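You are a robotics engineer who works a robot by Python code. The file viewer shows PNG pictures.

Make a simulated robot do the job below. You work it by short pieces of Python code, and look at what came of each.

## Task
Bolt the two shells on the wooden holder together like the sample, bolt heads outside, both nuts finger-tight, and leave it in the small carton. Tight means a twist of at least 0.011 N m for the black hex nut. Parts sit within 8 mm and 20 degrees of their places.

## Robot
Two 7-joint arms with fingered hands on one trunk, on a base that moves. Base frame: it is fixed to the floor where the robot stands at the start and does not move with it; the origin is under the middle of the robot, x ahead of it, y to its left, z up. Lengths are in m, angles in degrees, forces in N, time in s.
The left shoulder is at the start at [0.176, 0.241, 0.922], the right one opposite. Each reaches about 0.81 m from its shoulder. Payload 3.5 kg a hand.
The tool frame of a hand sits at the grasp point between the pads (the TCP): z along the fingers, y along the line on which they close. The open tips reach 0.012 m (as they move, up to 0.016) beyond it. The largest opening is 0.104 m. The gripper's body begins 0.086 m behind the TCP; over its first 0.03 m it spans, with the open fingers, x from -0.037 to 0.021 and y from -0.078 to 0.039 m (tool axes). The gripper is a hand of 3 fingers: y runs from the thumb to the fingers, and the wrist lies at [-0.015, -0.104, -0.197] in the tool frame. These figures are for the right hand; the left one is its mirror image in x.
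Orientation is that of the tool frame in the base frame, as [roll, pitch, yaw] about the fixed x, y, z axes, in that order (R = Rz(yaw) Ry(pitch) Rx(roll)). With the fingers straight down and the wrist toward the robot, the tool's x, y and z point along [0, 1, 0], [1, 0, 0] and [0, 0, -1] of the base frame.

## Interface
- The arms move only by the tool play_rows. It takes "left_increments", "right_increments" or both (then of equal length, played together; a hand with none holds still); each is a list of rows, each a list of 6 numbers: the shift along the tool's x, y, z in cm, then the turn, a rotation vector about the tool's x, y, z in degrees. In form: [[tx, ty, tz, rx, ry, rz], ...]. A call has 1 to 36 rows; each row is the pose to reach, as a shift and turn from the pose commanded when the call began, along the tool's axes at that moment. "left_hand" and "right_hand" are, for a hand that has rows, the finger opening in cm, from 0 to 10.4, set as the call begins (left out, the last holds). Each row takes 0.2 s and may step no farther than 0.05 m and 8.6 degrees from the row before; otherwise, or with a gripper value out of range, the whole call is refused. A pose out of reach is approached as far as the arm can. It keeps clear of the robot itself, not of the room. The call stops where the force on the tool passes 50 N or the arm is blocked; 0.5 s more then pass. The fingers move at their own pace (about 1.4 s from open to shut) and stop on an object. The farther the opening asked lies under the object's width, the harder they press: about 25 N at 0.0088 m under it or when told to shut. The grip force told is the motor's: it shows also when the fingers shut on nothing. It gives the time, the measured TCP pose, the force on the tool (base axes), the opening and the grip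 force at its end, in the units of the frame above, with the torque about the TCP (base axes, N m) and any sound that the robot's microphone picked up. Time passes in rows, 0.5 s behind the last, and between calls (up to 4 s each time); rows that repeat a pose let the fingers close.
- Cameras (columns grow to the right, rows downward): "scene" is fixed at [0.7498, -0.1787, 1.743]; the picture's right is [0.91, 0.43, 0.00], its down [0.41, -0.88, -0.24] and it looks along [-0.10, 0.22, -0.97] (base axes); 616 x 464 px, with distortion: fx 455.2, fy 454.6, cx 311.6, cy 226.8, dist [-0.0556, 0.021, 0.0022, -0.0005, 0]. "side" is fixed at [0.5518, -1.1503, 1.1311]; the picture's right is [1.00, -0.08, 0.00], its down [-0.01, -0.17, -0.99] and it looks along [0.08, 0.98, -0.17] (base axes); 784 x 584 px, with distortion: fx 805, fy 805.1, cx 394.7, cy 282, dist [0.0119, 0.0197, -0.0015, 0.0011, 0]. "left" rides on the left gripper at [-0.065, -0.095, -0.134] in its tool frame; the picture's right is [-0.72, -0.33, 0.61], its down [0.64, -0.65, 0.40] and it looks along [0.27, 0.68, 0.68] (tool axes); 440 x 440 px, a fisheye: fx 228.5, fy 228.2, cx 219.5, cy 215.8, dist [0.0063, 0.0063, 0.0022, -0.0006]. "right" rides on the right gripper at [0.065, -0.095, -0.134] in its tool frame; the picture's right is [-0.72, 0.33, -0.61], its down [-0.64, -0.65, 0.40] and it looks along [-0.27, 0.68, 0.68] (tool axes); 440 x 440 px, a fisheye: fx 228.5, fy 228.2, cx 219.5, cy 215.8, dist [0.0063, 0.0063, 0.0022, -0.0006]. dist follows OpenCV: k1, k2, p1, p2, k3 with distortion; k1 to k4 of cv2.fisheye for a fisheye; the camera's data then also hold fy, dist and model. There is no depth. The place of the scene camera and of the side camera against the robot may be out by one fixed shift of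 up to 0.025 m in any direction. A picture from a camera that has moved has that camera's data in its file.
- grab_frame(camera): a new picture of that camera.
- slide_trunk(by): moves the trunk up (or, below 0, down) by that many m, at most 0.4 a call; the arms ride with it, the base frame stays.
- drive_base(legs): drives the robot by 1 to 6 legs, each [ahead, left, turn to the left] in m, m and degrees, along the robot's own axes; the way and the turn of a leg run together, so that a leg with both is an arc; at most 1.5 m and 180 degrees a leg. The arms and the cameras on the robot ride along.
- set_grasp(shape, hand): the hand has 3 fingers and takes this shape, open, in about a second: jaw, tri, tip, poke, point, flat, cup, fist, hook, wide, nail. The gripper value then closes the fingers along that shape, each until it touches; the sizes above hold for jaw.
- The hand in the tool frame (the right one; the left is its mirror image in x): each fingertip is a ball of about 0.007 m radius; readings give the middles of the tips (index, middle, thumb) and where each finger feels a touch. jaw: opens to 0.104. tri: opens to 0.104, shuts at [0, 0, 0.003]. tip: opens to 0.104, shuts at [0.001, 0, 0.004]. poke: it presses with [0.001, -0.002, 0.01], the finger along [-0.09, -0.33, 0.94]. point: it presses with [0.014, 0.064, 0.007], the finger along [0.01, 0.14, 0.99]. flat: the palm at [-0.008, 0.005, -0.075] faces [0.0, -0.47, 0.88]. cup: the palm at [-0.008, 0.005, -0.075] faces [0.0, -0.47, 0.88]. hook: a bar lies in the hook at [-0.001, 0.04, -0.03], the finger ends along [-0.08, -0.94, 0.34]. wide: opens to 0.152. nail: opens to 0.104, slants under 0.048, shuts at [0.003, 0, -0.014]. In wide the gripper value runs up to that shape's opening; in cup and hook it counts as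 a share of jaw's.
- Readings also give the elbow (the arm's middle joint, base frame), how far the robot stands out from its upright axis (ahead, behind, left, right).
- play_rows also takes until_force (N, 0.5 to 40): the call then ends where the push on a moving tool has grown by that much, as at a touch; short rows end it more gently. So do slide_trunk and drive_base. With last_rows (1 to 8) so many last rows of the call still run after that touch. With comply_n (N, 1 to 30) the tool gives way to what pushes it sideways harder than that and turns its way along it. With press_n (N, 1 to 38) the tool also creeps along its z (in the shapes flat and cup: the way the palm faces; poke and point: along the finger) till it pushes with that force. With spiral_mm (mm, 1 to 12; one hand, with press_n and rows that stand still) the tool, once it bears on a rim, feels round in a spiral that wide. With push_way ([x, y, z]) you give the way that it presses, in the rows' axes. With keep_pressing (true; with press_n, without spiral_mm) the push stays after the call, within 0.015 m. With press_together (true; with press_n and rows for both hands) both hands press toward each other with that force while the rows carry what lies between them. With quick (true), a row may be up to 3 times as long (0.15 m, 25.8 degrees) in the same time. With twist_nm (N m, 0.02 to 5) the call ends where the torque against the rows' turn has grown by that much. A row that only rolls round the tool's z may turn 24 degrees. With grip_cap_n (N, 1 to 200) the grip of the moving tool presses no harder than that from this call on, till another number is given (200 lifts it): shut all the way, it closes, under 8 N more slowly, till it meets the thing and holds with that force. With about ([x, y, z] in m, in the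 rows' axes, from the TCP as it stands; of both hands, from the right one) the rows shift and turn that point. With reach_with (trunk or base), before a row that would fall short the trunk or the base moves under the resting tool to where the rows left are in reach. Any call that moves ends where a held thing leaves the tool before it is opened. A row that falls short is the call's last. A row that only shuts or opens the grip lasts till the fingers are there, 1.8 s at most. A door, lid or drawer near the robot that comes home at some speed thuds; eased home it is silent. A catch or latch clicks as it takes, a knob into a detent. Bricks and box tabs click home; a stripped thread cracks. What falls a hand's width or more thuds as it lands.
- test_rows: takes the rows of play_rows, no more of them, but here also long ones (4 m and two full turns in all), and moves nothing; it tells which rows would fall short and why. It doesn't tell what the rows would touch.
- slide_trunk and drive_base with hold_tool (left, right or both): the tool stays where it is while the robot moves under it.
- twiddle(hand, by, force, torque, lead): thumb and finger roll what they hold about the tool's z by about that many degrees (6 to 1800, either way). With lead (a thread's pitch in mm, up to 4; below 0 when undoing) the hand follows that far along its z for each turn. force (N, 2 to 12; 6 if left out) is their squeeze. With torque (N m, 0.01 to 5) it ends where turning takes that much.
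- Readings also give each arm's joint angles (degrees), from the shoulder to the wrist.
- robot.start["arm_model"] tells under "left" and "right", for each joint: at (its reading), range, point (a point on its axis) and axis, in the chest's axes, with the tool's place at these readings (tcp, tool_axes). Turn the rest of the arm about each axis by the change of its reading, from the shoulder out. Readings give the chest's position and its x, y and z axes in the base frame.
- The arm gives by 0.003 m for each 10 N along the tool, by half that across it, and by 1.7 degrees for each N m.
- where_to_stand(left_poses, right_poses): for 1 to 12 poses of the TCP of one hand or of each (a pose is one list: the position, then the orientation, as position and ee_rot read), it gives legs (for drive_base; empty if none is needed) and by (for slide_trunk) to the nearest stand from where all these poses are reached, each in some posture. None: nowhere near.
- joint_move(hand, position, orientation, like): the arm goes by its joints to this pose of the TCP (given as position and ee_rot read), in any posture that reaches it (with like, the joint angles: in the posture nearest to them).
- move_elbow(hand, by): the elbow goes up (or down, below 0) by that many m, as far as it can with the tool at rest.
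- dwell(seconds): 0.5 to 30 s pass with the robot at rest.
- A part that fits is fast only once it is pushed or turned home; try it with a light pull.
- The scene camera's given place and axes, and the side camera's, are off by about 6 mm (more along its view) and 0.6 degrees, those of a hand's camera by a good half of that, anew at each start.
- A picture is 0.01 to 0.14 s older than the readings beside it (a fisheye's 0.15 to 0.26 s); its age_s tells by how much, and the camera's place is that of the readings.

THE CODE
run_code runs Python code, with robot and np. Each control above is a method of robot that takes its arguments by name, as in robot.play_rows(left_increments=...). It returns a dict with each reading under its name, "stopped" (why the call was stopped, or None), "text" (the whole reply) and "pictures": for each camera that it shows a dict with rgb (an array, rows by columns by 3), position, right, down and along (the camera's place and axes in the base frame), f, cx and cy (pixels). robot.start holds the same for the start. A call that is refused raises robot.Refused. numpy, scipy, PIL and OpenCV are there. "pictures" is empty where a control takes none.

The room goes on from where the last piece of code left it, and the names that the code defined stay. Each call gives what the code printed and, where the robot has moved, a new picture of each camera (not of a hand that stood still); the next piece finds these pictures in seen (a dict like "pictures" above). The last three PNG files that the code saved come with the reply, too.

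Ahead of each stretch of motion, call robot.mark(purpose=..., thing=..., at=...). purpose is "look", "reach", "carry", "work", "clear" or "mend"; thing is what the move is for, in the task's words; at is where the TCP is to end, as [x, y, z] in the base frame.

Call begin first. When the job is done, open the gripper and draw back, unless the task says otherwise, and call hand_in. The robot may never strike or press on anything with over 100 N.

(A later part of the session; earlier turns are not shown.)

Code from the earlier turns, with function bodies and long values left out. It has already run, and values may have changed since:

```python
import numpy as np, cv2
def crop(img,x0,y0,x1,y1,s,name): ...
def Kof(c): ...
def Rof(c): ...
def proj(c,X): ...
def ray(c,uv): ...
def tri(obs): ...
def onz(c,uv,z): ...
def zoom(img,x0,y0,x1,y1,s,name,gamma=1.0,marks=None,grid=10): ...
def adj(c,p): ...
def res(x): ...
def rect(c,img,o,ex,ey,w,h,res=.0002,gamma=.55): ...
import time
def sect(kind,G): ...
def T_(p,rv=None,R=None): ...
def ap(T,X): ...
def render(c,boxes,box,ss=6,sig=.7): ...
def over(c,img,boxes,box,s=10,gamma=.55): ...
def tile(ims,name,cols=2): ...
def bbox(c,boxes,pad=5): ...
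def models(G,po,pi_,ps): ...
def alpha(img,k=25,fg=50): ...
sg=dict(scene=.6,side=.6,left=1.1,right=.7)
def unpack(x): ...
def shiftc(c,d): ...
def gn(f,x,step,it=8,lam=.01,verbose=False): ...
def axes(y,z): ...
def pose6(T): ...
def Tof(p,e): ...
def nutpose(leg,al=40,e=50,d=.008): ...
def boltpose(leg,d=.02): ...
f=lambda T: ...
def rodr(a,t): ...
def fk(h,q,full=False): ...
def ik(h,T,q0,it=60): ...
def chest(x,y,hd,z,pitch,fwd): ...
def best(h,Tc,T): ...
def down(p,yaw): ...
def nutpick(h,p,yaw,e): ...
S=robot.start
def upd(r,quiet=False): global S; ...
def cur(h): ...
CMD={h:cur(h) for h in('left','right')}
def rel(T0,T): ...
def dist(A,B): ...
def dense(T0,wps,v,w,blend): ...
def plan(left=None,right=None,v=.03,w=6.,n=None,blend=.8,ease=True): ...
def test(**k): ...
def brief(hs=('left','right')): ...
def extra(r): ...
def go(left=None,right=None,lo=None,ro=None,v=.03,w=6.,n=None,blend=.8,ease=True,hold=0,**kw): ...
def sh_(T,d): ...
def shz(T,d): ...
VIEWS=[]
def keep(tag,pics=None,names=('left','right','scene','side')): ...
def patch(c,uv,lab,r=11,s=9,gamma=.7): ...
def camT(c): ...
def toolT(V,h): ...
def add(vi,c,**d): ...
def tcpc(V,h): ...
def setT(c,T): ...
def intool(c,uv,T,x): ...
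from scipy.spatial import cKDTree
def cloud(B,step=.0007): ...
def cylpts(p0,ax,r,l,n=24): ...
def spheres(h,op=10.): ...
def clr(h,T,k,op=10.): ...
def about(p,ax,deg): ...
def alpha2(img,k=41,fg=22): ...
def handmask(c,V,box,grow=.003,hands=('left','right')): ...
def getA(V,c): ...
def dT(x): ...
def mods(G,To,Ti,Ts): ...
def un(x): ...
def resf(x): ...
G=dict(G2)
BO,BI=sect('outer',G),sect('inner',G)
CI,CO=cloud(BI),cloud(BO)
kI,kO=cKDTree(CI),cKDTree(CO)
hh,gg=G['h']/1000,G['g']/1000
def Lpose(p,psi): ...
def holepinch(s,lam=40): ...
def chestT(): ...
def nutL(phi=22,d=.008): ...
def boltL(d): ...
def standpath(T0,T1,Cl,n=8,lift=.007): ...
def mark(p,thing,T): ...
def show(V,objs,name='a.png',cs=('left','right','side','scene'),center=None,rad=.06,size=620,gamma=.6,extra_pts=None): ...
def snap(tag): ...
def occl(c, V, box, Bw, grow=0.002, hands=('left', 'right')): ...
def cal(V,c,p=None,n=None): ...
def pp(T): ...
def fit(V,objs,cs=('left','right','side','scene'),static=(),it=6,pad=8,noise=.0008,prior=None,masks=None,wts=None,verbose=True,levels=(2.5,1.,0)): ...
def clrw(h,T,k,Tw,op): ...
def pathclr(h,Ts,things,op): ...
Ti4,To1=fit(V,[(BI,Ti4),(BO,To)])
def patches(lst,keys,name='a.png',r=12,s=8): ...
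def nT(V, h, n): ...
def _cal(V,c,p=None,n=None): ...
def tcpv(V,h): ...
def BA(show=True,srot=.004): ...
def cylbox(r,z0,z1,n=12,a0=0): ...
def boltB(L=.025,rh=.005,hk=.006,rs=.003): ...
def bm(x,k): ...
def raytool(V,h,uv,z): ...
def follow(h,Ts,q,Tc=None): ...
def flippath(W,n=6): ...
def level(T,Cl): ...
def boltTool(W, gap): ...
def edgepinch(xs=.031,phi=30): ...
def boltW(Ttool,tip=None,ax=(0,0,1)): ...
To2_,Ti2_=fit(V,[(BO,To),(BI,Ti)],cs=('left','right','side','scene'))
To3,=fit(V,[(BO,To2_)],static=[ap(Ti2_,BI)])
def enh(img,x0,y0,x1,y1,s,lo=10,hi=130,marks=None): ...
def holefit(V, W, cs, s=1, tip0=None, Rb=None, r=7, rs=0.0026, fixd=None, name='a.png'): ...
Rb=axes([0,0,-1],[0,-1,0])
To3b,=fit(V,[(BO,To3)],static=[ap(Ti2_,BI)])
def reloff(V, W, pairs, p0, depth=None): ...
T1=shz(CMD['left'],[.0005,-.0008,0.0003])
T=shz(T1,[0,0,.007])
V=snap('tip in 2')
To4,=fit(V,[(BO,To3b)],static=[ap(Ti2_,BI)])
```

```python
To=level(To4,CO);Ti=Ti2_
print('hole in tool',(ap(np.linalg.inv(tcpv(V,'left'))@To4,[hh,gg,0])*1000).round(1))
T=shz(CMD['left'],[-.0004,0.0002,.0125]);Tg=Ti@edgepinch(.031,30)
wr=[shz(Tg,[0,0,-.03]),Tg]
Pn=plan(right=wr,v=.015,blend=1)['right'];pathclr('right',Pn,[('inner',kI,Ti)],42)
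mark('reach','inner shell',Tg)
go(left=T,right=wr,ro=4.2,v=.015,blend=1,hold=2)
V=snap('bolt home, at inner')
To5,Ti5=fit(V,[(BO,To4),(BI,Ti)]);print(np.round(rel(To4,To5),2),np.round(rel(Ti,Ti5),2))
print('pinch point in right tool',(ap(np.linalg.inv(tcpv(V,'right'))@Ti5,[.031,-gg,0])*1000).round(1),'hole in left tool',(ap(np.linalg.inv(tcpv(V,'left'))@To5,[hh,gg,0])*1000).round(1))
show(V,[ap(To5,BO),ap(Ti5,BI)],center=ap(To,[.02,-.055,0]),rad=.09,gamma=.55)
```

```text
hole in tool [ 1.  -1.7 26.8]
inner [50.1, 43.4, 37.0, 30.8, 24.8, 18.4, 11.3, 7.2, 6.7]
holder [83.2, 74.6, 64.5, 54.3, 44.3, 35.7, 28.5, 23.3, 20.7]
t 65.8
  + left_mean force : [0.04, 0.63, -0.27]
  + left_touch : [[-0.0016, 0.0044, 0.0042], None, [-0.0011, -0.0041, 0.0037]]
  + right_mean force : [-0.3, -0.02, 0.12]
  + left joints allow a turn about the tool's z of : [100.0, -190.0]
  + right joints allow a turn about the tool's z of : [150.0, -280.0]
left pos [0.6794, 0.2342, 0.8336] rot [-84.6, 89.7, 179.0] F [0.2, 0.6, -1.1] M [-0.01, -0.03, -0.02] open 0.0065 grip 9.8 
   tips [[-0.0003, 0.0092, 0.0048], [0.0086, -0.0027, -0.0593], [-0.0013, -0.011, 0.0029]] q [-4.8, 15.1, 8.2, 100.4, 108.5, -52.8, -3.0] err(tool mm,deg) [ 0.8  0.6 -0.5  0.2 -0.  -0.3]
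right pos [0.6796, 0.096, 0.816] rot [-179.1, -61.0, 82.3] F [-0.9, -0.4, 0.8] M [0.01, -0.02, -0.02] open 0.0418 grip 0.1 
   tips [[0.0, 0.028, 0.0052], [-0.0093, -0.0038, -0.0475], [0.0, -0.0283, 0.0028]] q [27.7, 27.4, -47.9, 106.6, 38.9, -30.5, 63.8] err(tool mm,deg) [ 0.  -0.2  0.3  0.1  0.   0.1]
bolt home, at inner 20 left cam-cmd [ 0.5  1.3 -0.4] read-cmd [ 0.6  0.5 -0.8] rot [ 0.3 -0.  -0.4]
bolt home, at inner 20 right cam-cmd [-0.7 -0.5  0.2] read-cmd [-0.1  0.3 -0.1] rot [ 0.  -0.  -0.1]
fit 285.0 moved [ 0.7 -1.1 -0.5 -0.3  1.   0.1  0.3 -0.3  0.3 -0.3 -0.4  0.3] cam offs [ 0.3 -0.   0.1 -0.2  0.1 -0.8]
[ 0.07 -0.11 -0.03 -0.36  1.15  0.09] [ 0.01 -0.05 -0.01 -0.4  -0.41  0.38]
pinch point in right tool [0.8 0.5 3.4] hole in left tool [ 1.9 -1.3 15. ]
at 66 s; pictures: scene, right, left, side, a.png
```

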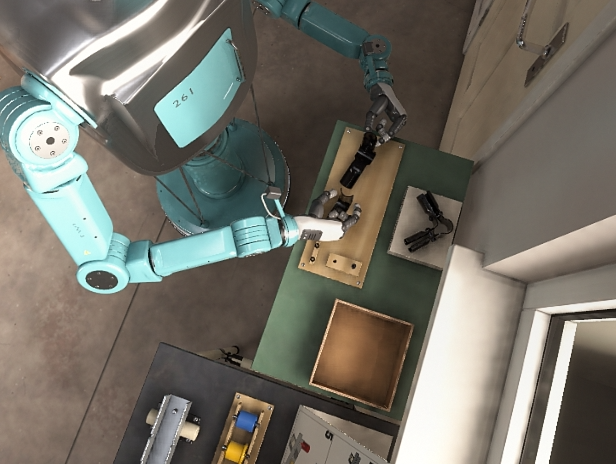

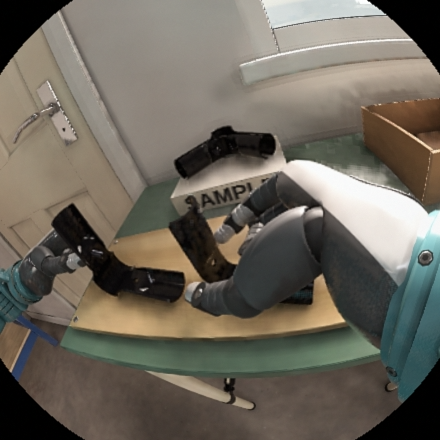

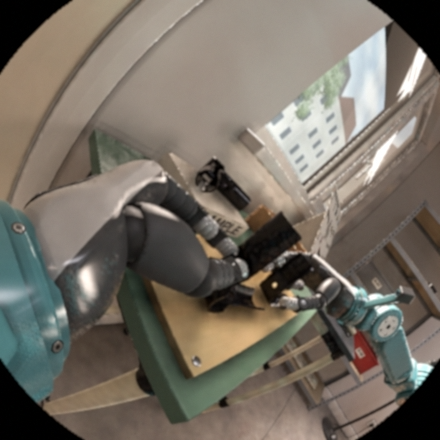

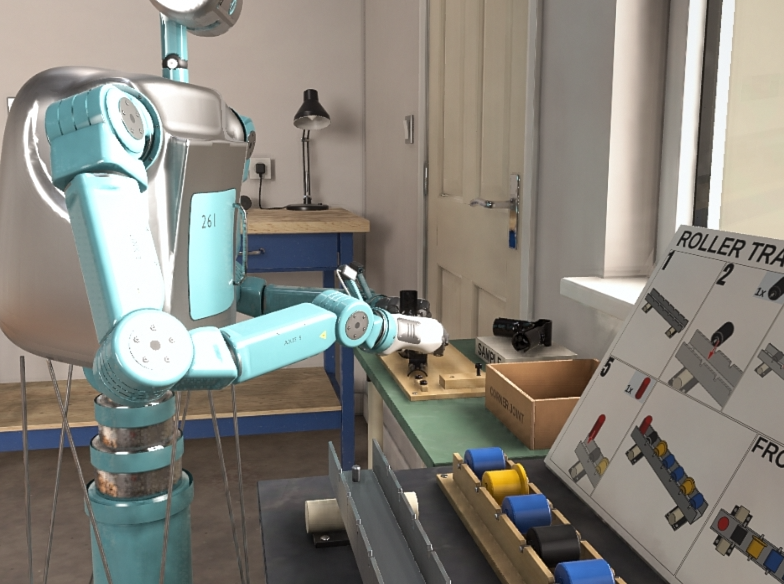

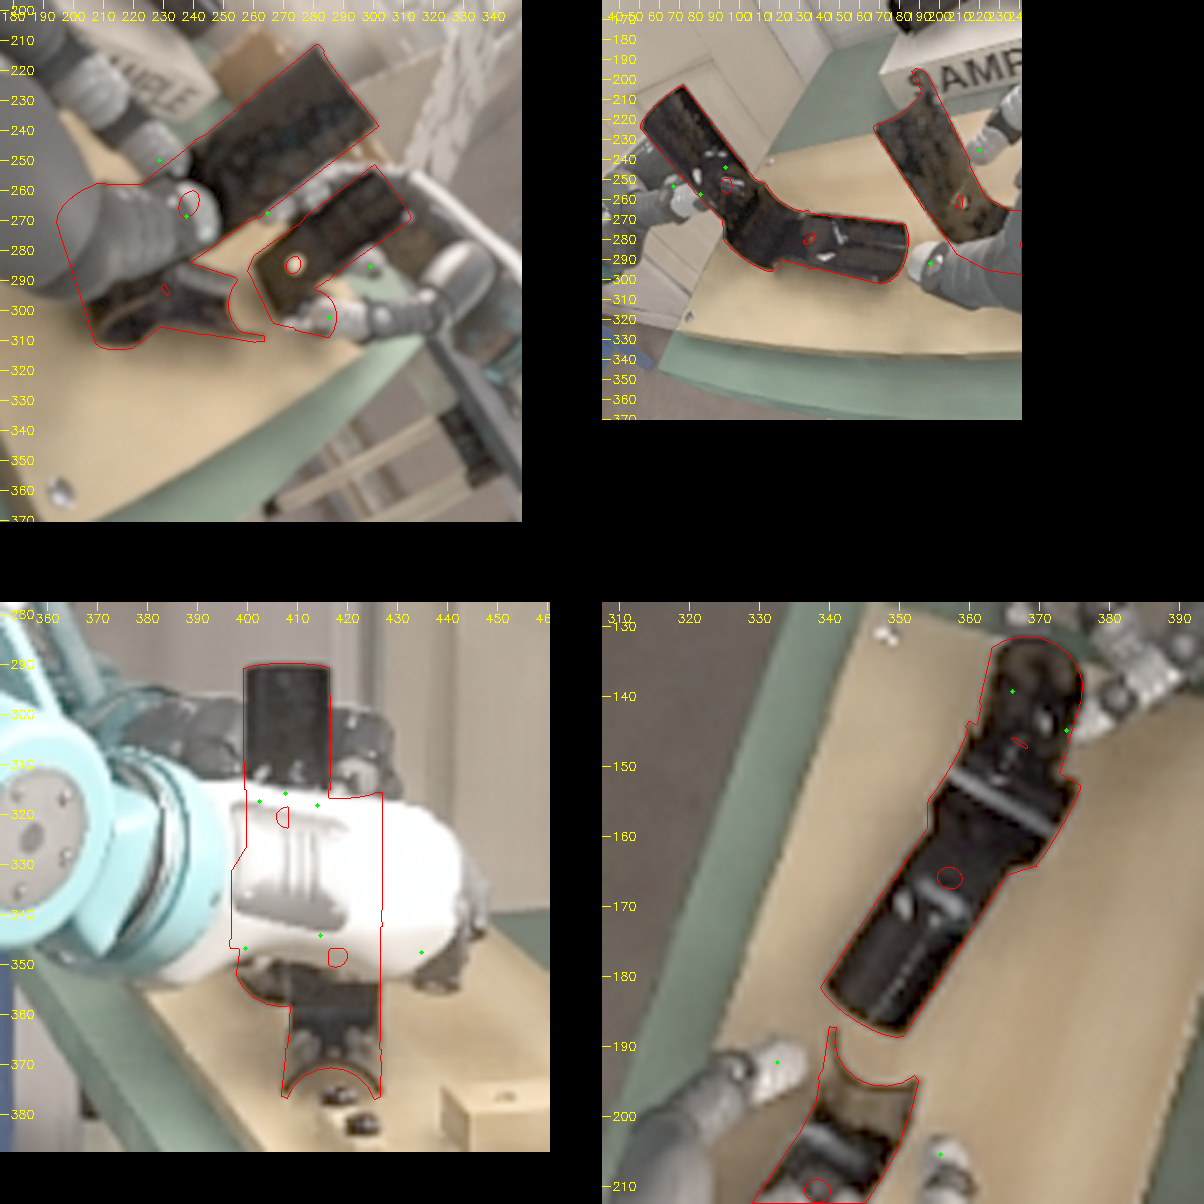

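```python
gk=['g','h','a','tr','L','R','phi','w','rh','H','th0','xo','xi','t']
Go_,Gi_=dict(G),dict(G)
# standing views: outer at pose 1 (13,15,16), pose 2 (19,20); inner unmoved
use=[(16,'left'),(16,'right'),(16,'scene'),(20,'left'),(20,'right'),(20,'scene'),(13,'left'),(15,'left'),(9,'right'),(9,'side'),(9,'scene'),(9,'left')]
ko=['g','h','L','R','phi','w','rh','H','th0','xo','t'];ki=['g','h','L','R','phi','w','rh','xi','t']
hv=[u for u in use if u[1] in('left','right')];Tflat=To1
def unp(x):
    a,b=dict(G),dict(G);a.update(zip(ko,x[:11]));b.update(zip(ki,x[11:20]))
    return sect('outer',a),sect('inner',b),To2_@dT(x[20:26]),To5@dT(x[26:32]),Ti5@dT(x[32:38]),Tflat@dT(x[38:44]),a,b
def scene_of(vi,U):return [ap(U[5] if vi==9 else U[3] if vi==20 else U[2],U[0]),ap(U[4],U[1])]
xg=np.r_[[G[k] for k in ko],[G[k] for k in ki]];x=np.r_[xg,np.zeros(24+3*len(hv))];U=unp(x);items=[]
for vi,cn in use:
    V_=VIEWS[vi];c=cal(V_,cn);M=scene_of(vi,U)
    for j,m in enumerate(M):
        if vi in(13,15) and j==0:continue
        b=bbox(c,[m],4)
        if b[2]-b[0]<6 or b[3]-b[1]<6:continue
        W=handmask(c,V_,b,.002)*cv2.dilate((render(c,[m],b,2,.3)>.05).astype(np.uint8),np.ones((7,7),np.uint8))
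        g=V_[cn]['rgb'][b[1]:b[3],b[0]:b[2]].astype(np.float32).mean(2)
        A=np.clip((95-g)/(95-45),0,1)   # hard threshold: shadows on the wood stay background
        hole=np.zeros_like(W)
        T_s=(U[5] if vi==9 else U[3] if vi==20 else U[2]) if j==0 else U[4];s_=1 if j==0 else -1
        if not(vi==20 and j==0):
            u=proj(c,ap(T_s,[hh,s_*gg,0]))[0];cv2.circle(hole,(int(u[0]-b[0]),int(u[1]-b[1])),6,1,-1)
        items.append((vi,cn,b,A,W*(1+1.5*hole)))
def resf(x):
    U=unp(x);r=[]
    for vi,cn,b,A,W in items:
        V_=VIEWS[vi];c=cal(V_,cn)
        if (vi,cn) in hv:c=dict(c);c['position']=c['position']+x[44+3*hv.index((vi,cn)):][:3]*.001
        m=render(c,scene_of(vi,U),b,5,sg[cn]);r.append(((np.clip((m-.5)*2.4+.5,0,1)-A)*W).ravel())
    r.append(np.repeat((x[:20]-xg)*.08,25));r.append(np.repeat(x[44:]*.3,25));return np.concatenate(r)
t=time.time();x,r=gn(resf,x,np.ones(len(x))*.45,5,verbose=True);print(time.time()-t);U=unp(x)
print('outer',dict(zip(ko,x[:11].round(1).tolist())),'\ninner',dict(zip(ki,x[11:20].round(1).tolist())),x[20:].round(1))
ims=[]
for vi,cn,b,A,W in items:
    if cn in('left','right') and vi>9:
        c=dict(cal(VIEWS[vi],cn));c['position']=c['position']+x[44+3*hv.index((vi,cn)):][:3]*.001;ims.append(over(c,c['rgb'],scene_of(vi,U),b,4))
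tile(ims,'a.png',4)
```

```text
0 3721.7; 1 3440.2; 2 3359.9; 3 3333.3; 4 3319.9; 69.09287238121033
outer {'g': 8.6, 'h': 28.6, 'L': 80.8, 'R': 15.9, 'phi': 69.6, 'w': 15.6, 'rh': 3.8, 'H': 20.1, 'th0': 57.6, 'xo': 14.8, 't': 2.6} 
inner {'g': 7.3, 'h': 28.5, 'L': 81.8, 'R': 14.8, 'phi': 73.2, 'w': 14.8, 'rh': 3.6, 'xi': 15.1, 't': 2.1} [ 1.  -0.5 -0.3 -0.3 -0.1 -0.   0.7 -0.6 -0.3 -0.3  0.1  0.3 -0.2  0.1  0.3  0.8  0.6  0.3  1.  -1.5  0.7 -0.1  0.1 -0.   0.  -0.2 -0.2 -0.  -0.1  0.8  0.5
 -0.3 -0.4  0.7  0.5 -0.6  1.4 -1.3  0.9  0.7 -1.2 -2.3 -0.9 -0.2 -0.2  0.5  0.9  1.8]
at 66 s; pictures: none, as the robot has not moved
```

View /workdir/runs/start0/a.png

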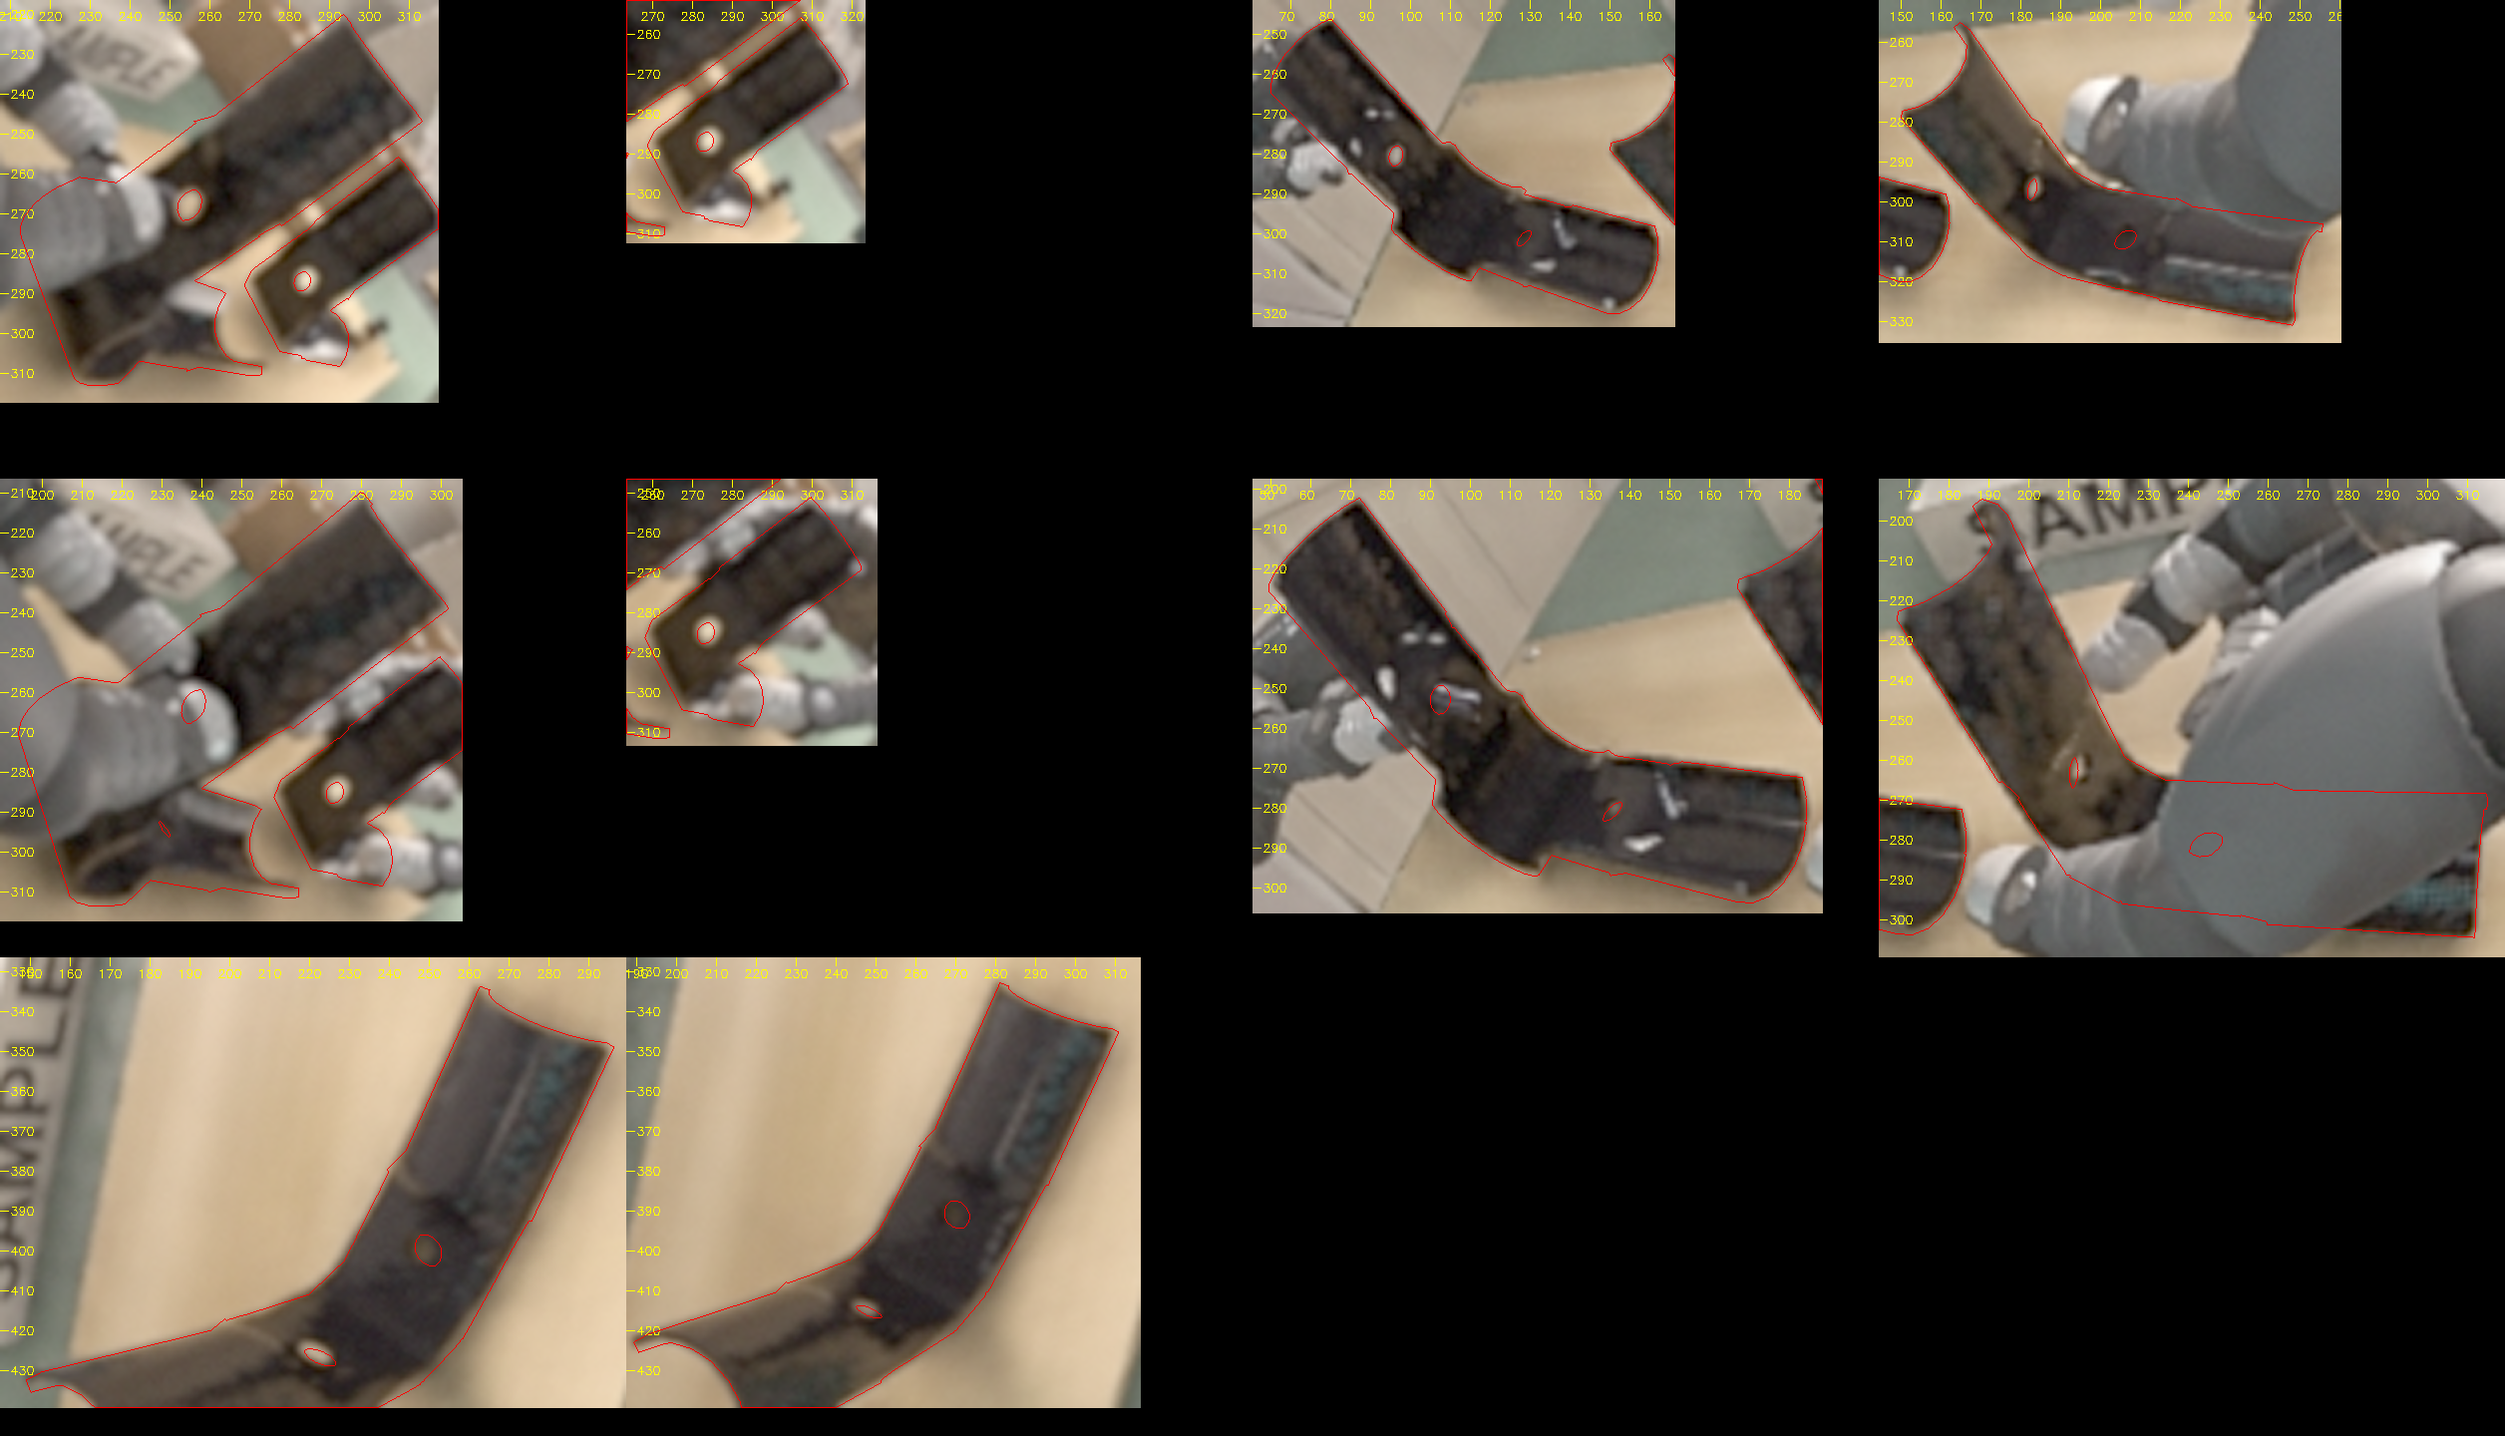

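```python
Go_=dict(G);Go_.update(g=7.9,h=28.7,L=81.3,R=15.2,phi=71.,w=14.8,t=2.,rh=4.2,H=20.,xo=16.)
Gi_=dict(G);Gi_.update(g=7.4,h=28.7,L=81.8,R=14.8,phi=73.,w=14.6,t=2.,rh=4.2,xi=15.3)
BO,BI=sect('outer',Go_),sect('inner',Gi_);CI,CO=cloud(BI),cloud(BO);kI,kO=cKDTree(CI),cKDTree(CO)
hh=.0287;HO=np.array([hh,.0079,0]);HI=np.array([hh,-.0074,0])
To,Ti=fit(V,[(BO,To5),(BI,Ti5)]);Tr=tcpv(V,'right')
mid=ap(Tr,[0,0,.004]);print('pinch middle in inner axes',(ap(np.linalg.inv(Ti),mid)*1000).round(1),'hole in left tool',(ap(np.linalg.inv(tcpv(V,'left'))@To,HO)*1000).round(1))
d=ap(np.linalg.inv(Ti),mid);T=sh_(CMD['right'],Ti[:3,:3]@np.array([0,-.0074-d[1],-d[2]]));mark('reach','inner shell',T)
go(right=T,n=1,ease=False)
go(right=T,ro=0,n=1,ease=False,hold=4,grip_cap_n=16)
V=snap('inner edge grip');To6,Ti6=fit(V,[(BO,To),(BI,Ti)]);print(np.round(rel(To,To6),2),np.round(rel(Ti,Ti6),2))
show(V,[ap(To6,BO),ap(Ti6,BI)],center=ap(Ti,[.03,-.01,0]),rad=.06,gamma=.55)
```

```text
fit 282.0 moved [ 0.6 -0.5 -0.   0.1 -0.  -0.1 -0.   0.1  0.   0.2  0.4  0.1] cam offs [ 0.3  0.   0.1 -0.1  0.1 -0.8]
pinch middle in inner axes [30.  -6.6  0.5] hole in left tool [ 1.6 -1.3 14.2]
t 66.4
  + left_touch : [[-0.0004, 0.0039, 0.0035], None, [-0.0005, -0.0047, 0.0035]]
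  + right joints allow a turn about the tool's z of : [150.0, -280.0]
right pos [0.6805, 0.0934, 0.8171] rot [-179.1, -61.0, 82.3] F [0.2, 0.5, -0.1] M [-0.03, -0.01, 0.03] open 0.0418 grip 0.0 
   tips [[0.0, 0.028, 0.0052], [-0.0093, -0.0038, -0.0475], [0.0, -0.0283, 0.0028]] q [27.8, 27.5, -47.9, 106.6, 39.1, -30.4, 63.8] err(tool mm,deg) [ 0.2  0.6 -1.7  0.1  0.   0.1]
t 68.1
  + left_mean force : [-0.12, -0.03, -0.35]
  + left_touch : [[-0.0006, 0.0044, 0.0041], None, [-0.0011, -0.0059, 0.0032]]
  + right_mean force : [0.09, -0.41, -0.06]
  + right joints allow a turn about the tool's z of : [150.0, -280.0]
  + stopped in row 3 (right hand) : the held thing left the tool; the commanded pose is now the measured one
STOPPED: stopped in row 3 (right hand): the held thing left the tool; the commanded pose is now the measured one
right pos [0.6805, 0.0934, 0.817] rot [-179.1, -61.0, 82.3] F [0.1, 0.1, -0.6] M [0.0, 0.01, 0.01] open 0.009 grip 0.0 
   tips [[0.0009, 0.0114, 0.0037], [-0.0093, -0.0038, -0.0475], [0.0006, -0.012, 0.004]] q [27.8, 27.5, -48.0, 106.6, 39.1, -30.4, 63.7] err(tool mm,deg) [ 0.  0.  0.  0. -0.  0.]
inner edge grip 21 left cam-cmd [ 0.5  1.5 -0.4] read-cmd [ 0.6  0.5 -0.8] rot [ 0.3  0.  -0.4]
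inner edge grip 21 right cam-cmd [ 0.7  0.1 -0.2] read-cmd [0. 0. 0.] rot [-0.  0.  0.]
fit 286.2 moved [ 0.2 -0.7 -0.1 -0.1  0.1  0.2 -0.1 11.  -0.1  0.7 -0.4 -0.9] cam offs [ 0.3 -0.   0.4 -1.5  0.6 -1.2]
[ 0.01 -0.08 -0.01 -0.14  0.17  0.26] [ 0.04  1.14 -0.    0.75 -0.5  -1.06]
at 68 s; pictures: scene, right, side, a.png
```

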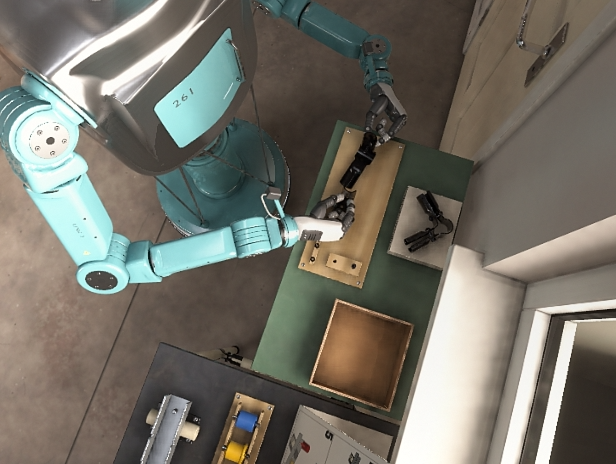

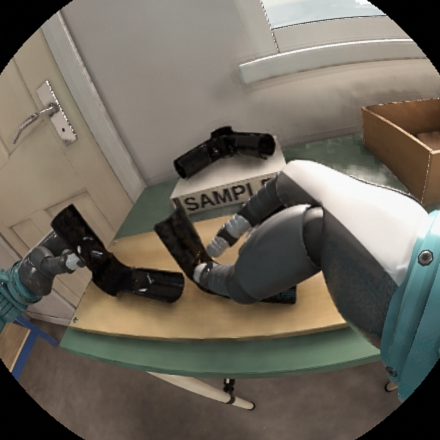

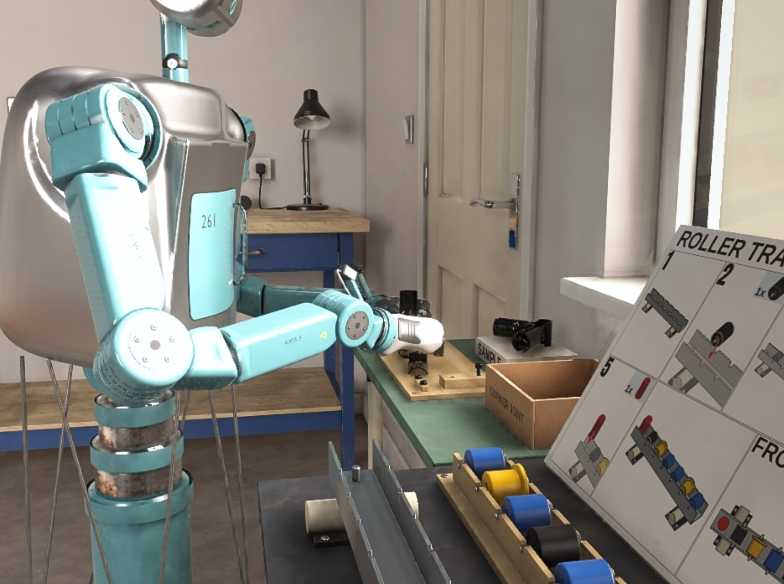

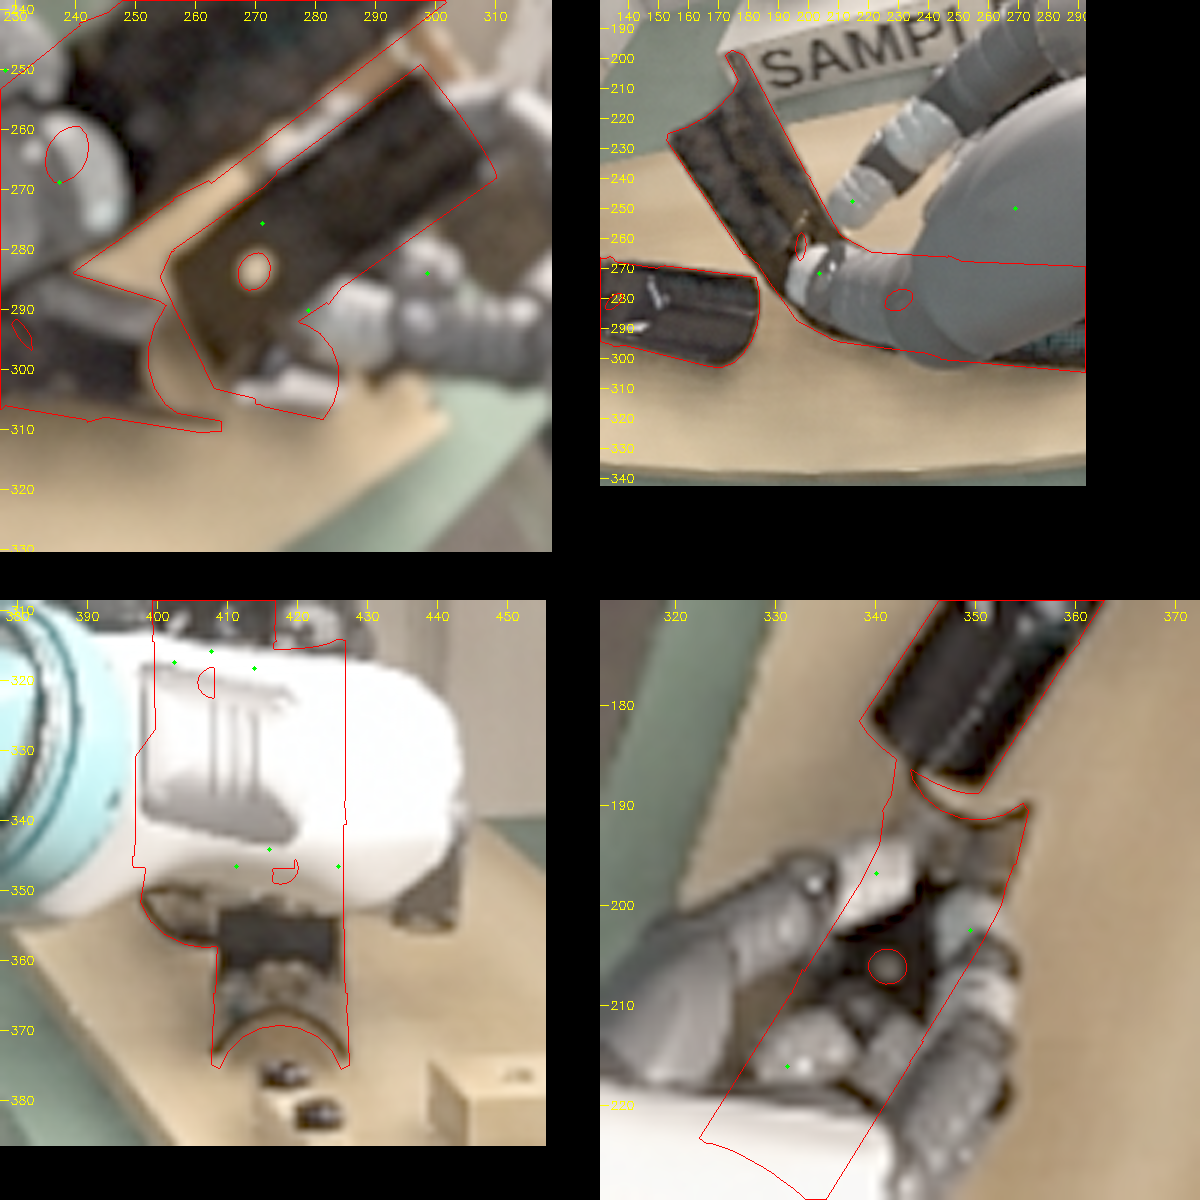

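```python
To,Ti=To6,Ti6
CMD['right']=tcpv(V,'right').copy();CMD['right'][:3,:3]=T[:3,:3]
CMD['right'][:3,3]=(CMD['right'][:3,3]+T[:3,3])/2
Tg=shz(Ti@edgepinch(.033,30),[0,0,.0052])
pathclr('right',[Tg],[('inner',kI,Ti),('outer',kO,To)],42);pathclr('right',[Tg],[('inner',kI,Ti),('outer',kO,To)],26)
mark('mend','inner shell',Tg)
go(right=CMD['right'],ro=4.2,n=1,ease=False)
go(right=Tg,v=.008,hold=1)
V=snap('inner deeper');To7,Ti7=fit(V,[(BO,To),(BI,Ti)]);print(np.round(rel(To,To7),2),np.round(rel(Ti,Ti7),2))
Tr=tcpv(V,'right');print('tips in inner axes',(ap(np.linalg.inv(Ti7)@Tr,S['right_fingertips'])*1000).round(1))
show(V,[ap(To7,BO),ap(Ti7,BI)],center=ap(Ti,[.03,-.01,0]),rad=.06,gamma=.55)
```

```text
inner [7.0]
outer [14.7]
holder [20.5]
inner [-0.5]
outer [16.9]
holder [20.5]
t 73.4
  + left_mean force : [0.09, 0.09, -0.45]
  + left_touch : [[-0.0006, 0.0035, 0.0035], None, [-0.0016, -0.0048, 0.0024]]
  + right_mean force : [-0.09, -0.09, 0.06]
  + right joints allow a turn about the tool's z of : [150.0, -280.0]
right pos [0.6805, 0.0934, 0.817] rot [-179.1, -61.0, 82.3] F [-0.6, 0.5, -0.1] M [-0.02, 0.01, 0.01] open 0.0376 grip 0.1 
   tips [[0.0001, 0.0284, 0.0057], [-0.0093, -0.0038, -0.0475], [0.0, -0.0294, 0.0034]] q [27.8, 27.5, -48.0, 106.6, 39.1, -30.4, 63.7] err(tool mm,deg) [ 0.5  0.7 -1.5  0.1  0.   0.1]
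t 74.7
  + left_touch : [[-0.0012, 0.0039, 0.0039], None, [-0.0013, -0.0056, 0.003]]
  + right joints allow a turn about the tool's z of : [150.0, -280.0]
right pos [0.6813, 0.1115, 0.8173] rot [-179.8, -61.2, 83.4] F [-1.0, 0.4, -0.5] M [0.01, -0.02, 0.01] open 0.0376 grip 0.0 
   tips [[0.0001, 0.0284, 0.0057], [-0.0093, -0.0038, -0.0475], [0.0, -0.0294, 0.0034]] q [27.7, 24.7, -48.3, 105.7, 37.0, -31.0, 63.8] err(tool mm,deg) [ 1.4  0.  -0.1  0.1 -0.4  0.3]
inner deeper 22 left cam-cmd [ 0.5  1.4 -0.4] read-cmd [ 0.6  0.5 -0.8] rot [ 0.3  0.  -0.4]
inner deeper 22 right cam-cmd [-0.6  0.   1.3] read-cmd [0.1 0.6 1.2] rot [ 0.  -0.4  0.1]
fit 312.8 moved [-0.2  0.   0.1  0.1  0.  -0.1 -0.2  0.7  0.6  0.3  0.6  0.9] cam offs [ 0.  -0.2  0.2 -0.1  0.5 -0.9]
[-0.01  0.    0.02  0.1   0.   -0.16] [-0.06  0.03  0.1   0.35  0.74  1.04]
tips in inner axes [[ 30.6  -0.7 -28.3]
 [ 48.2 -51.5   4.4]
 [ 31.   -2.4  29.5]]
at 75 s; pictures: scene, right, side, a.png
```

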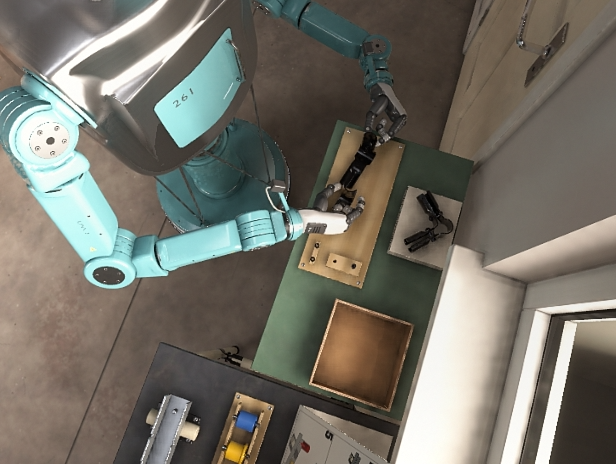

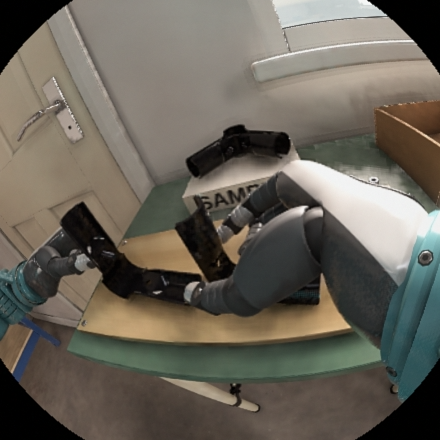

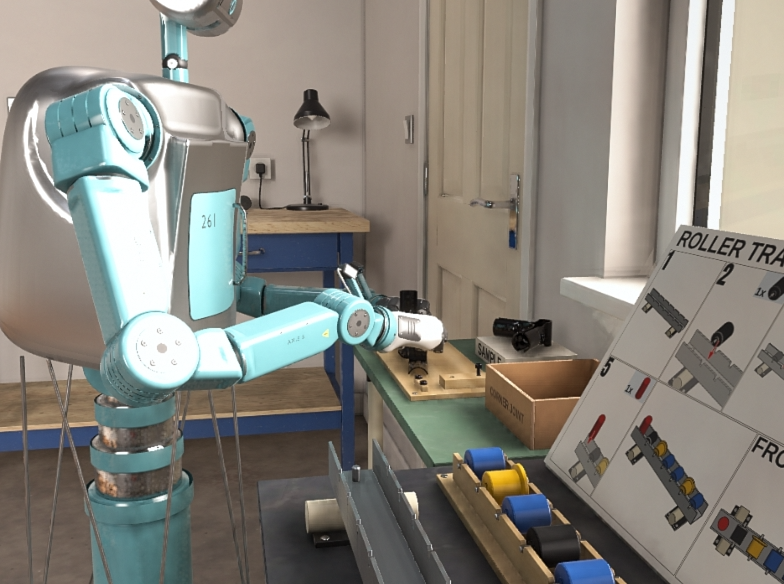

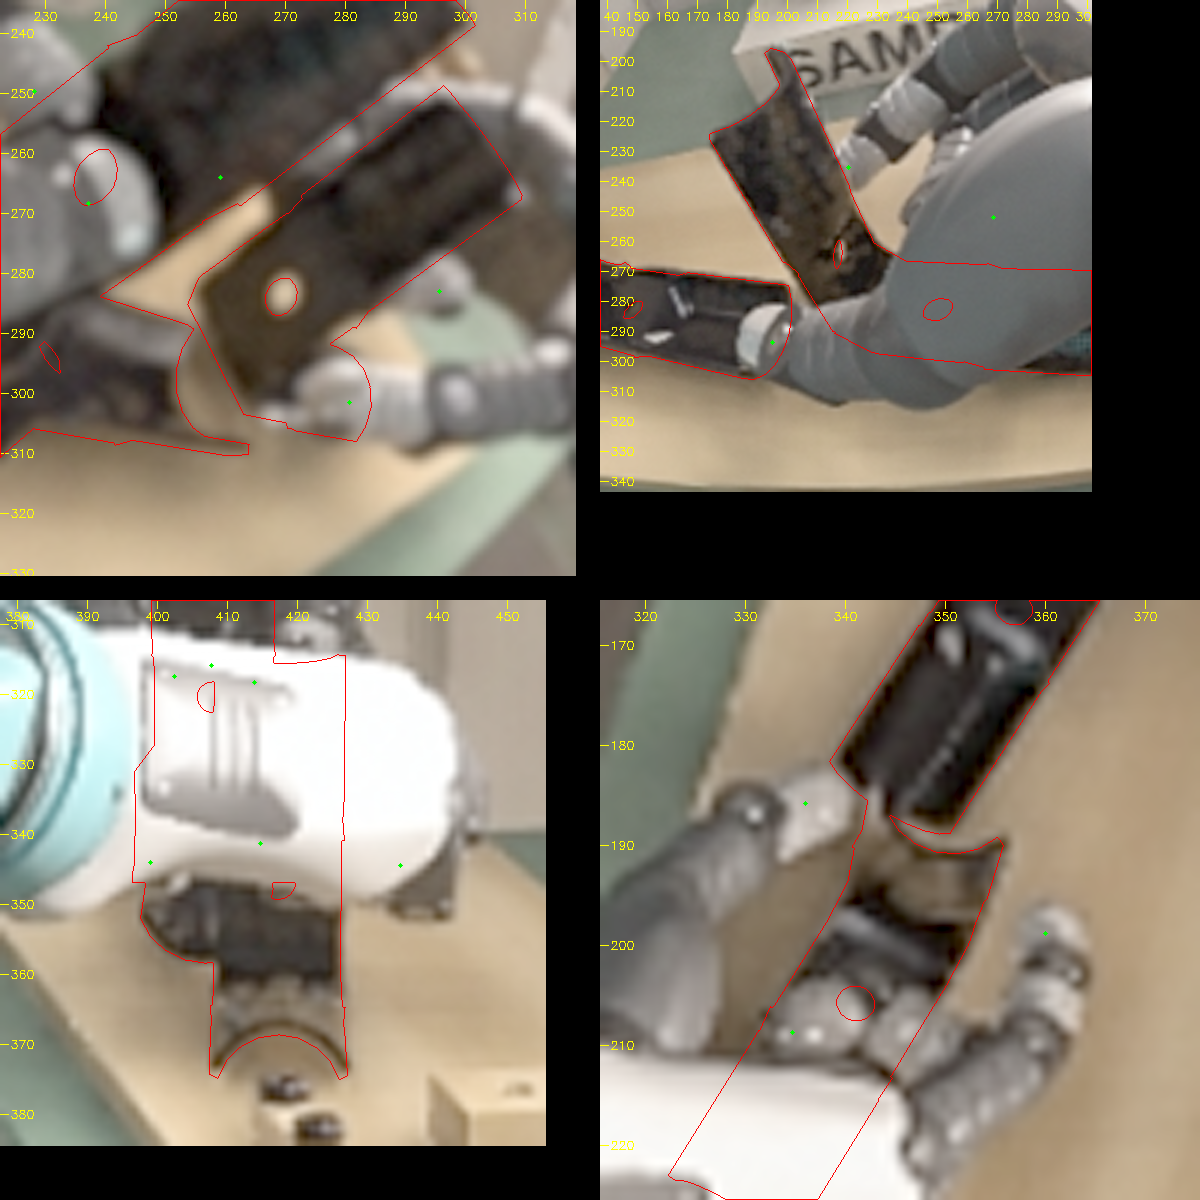

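```python
To,Ti=To7,Ti7
go(right=CMD['right'],ro=1.8,n=1,ease=False,hold=5,grip_cap_n=7)
V=snap('inner edge grip 2');To8,Ti8=fit(V,[(BO,To),(BI,Ti)]);print(np.round(rel(To,To8),2),np.round(rel(Ti,Ti8),2))
Tr=tcpv(V,'right');print('tips in inner axes',(ap(np.linalg.inv(Ti8)@Tr,S['right_fingertips'])*1000).round(1))
show(V,[ap(To8,BO),ap(Ti8,BI)],center=ap(Ti,[.03,-.01,0]),rad=.06,gamma=.55)
```

```text
t 76.8
  + left_mean force : [0.04, 0.13, -0.62]
  + left_touch : [[-0.0009, 0.004, 0.0037], None, [-0.0003, -0.0041, 0.003]]
  + right_mean force : [0.17, 0.21, 0.01]
  + right_touch : [[-0.0004, 0.0193, -0.0153], None, [-0.0011, -0.0144, -0.0081]]
  + right joints allow a turn about the tool's z of : [150.0, -280.0]
right pos [0.6813, 0.1117, 0.8173] rot [-179.8, -61.2, 83.4] F [0.4, 0.5, -0.5] M [-0.04, 0.01, 0.03] open 0.0168 grip 2.5 
   tips [[0.0001, 0.0141, 0.003], [-0.0076, -0.0038, -0.0533], [-0.0009, -0.0162, 0.0034]] q [27.7, 24.6, -48.3, 105.7, 37.0, -31.1, 63.8] err(tool mm,deg) [ 1.5  0.   0.1  0.1 -0.4  0.3]
inner edge grip 2 23 left cam-cmd [ 0.5  1.3 -0.4] read-cmd [ 0.6  0.5 -0.8] rot [ 0.3 -0.  -0.4]
inner edge grip 2 23 right cam-cmd [-0.5  0.2  1.3] read-cmd [0.1 0.8 1.2] rot [ 0.  -0.4  0.1]
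fit 332.3 moved [-0.1 -0.   0.   0.  -0.  -0.1  0.3 -8.5  0.6 -5.1 -0.4 -0.2] cam offs [-0.1 -0.2  0.3 -0.1  0.4 -1. ]
[-0.01  0.    0.    0.01 -0.02 -0.16] [ 0.04 -0.85 -0.19 -5.8  -0.41 -0.28]
tips in inner axes [[ 31.2   7.  -11.7]
 [ 52.3 -47.2   1.2]
 [ 30.    4.   18.4]]
at 77 s; pictures: scene, right, side, a.png
```

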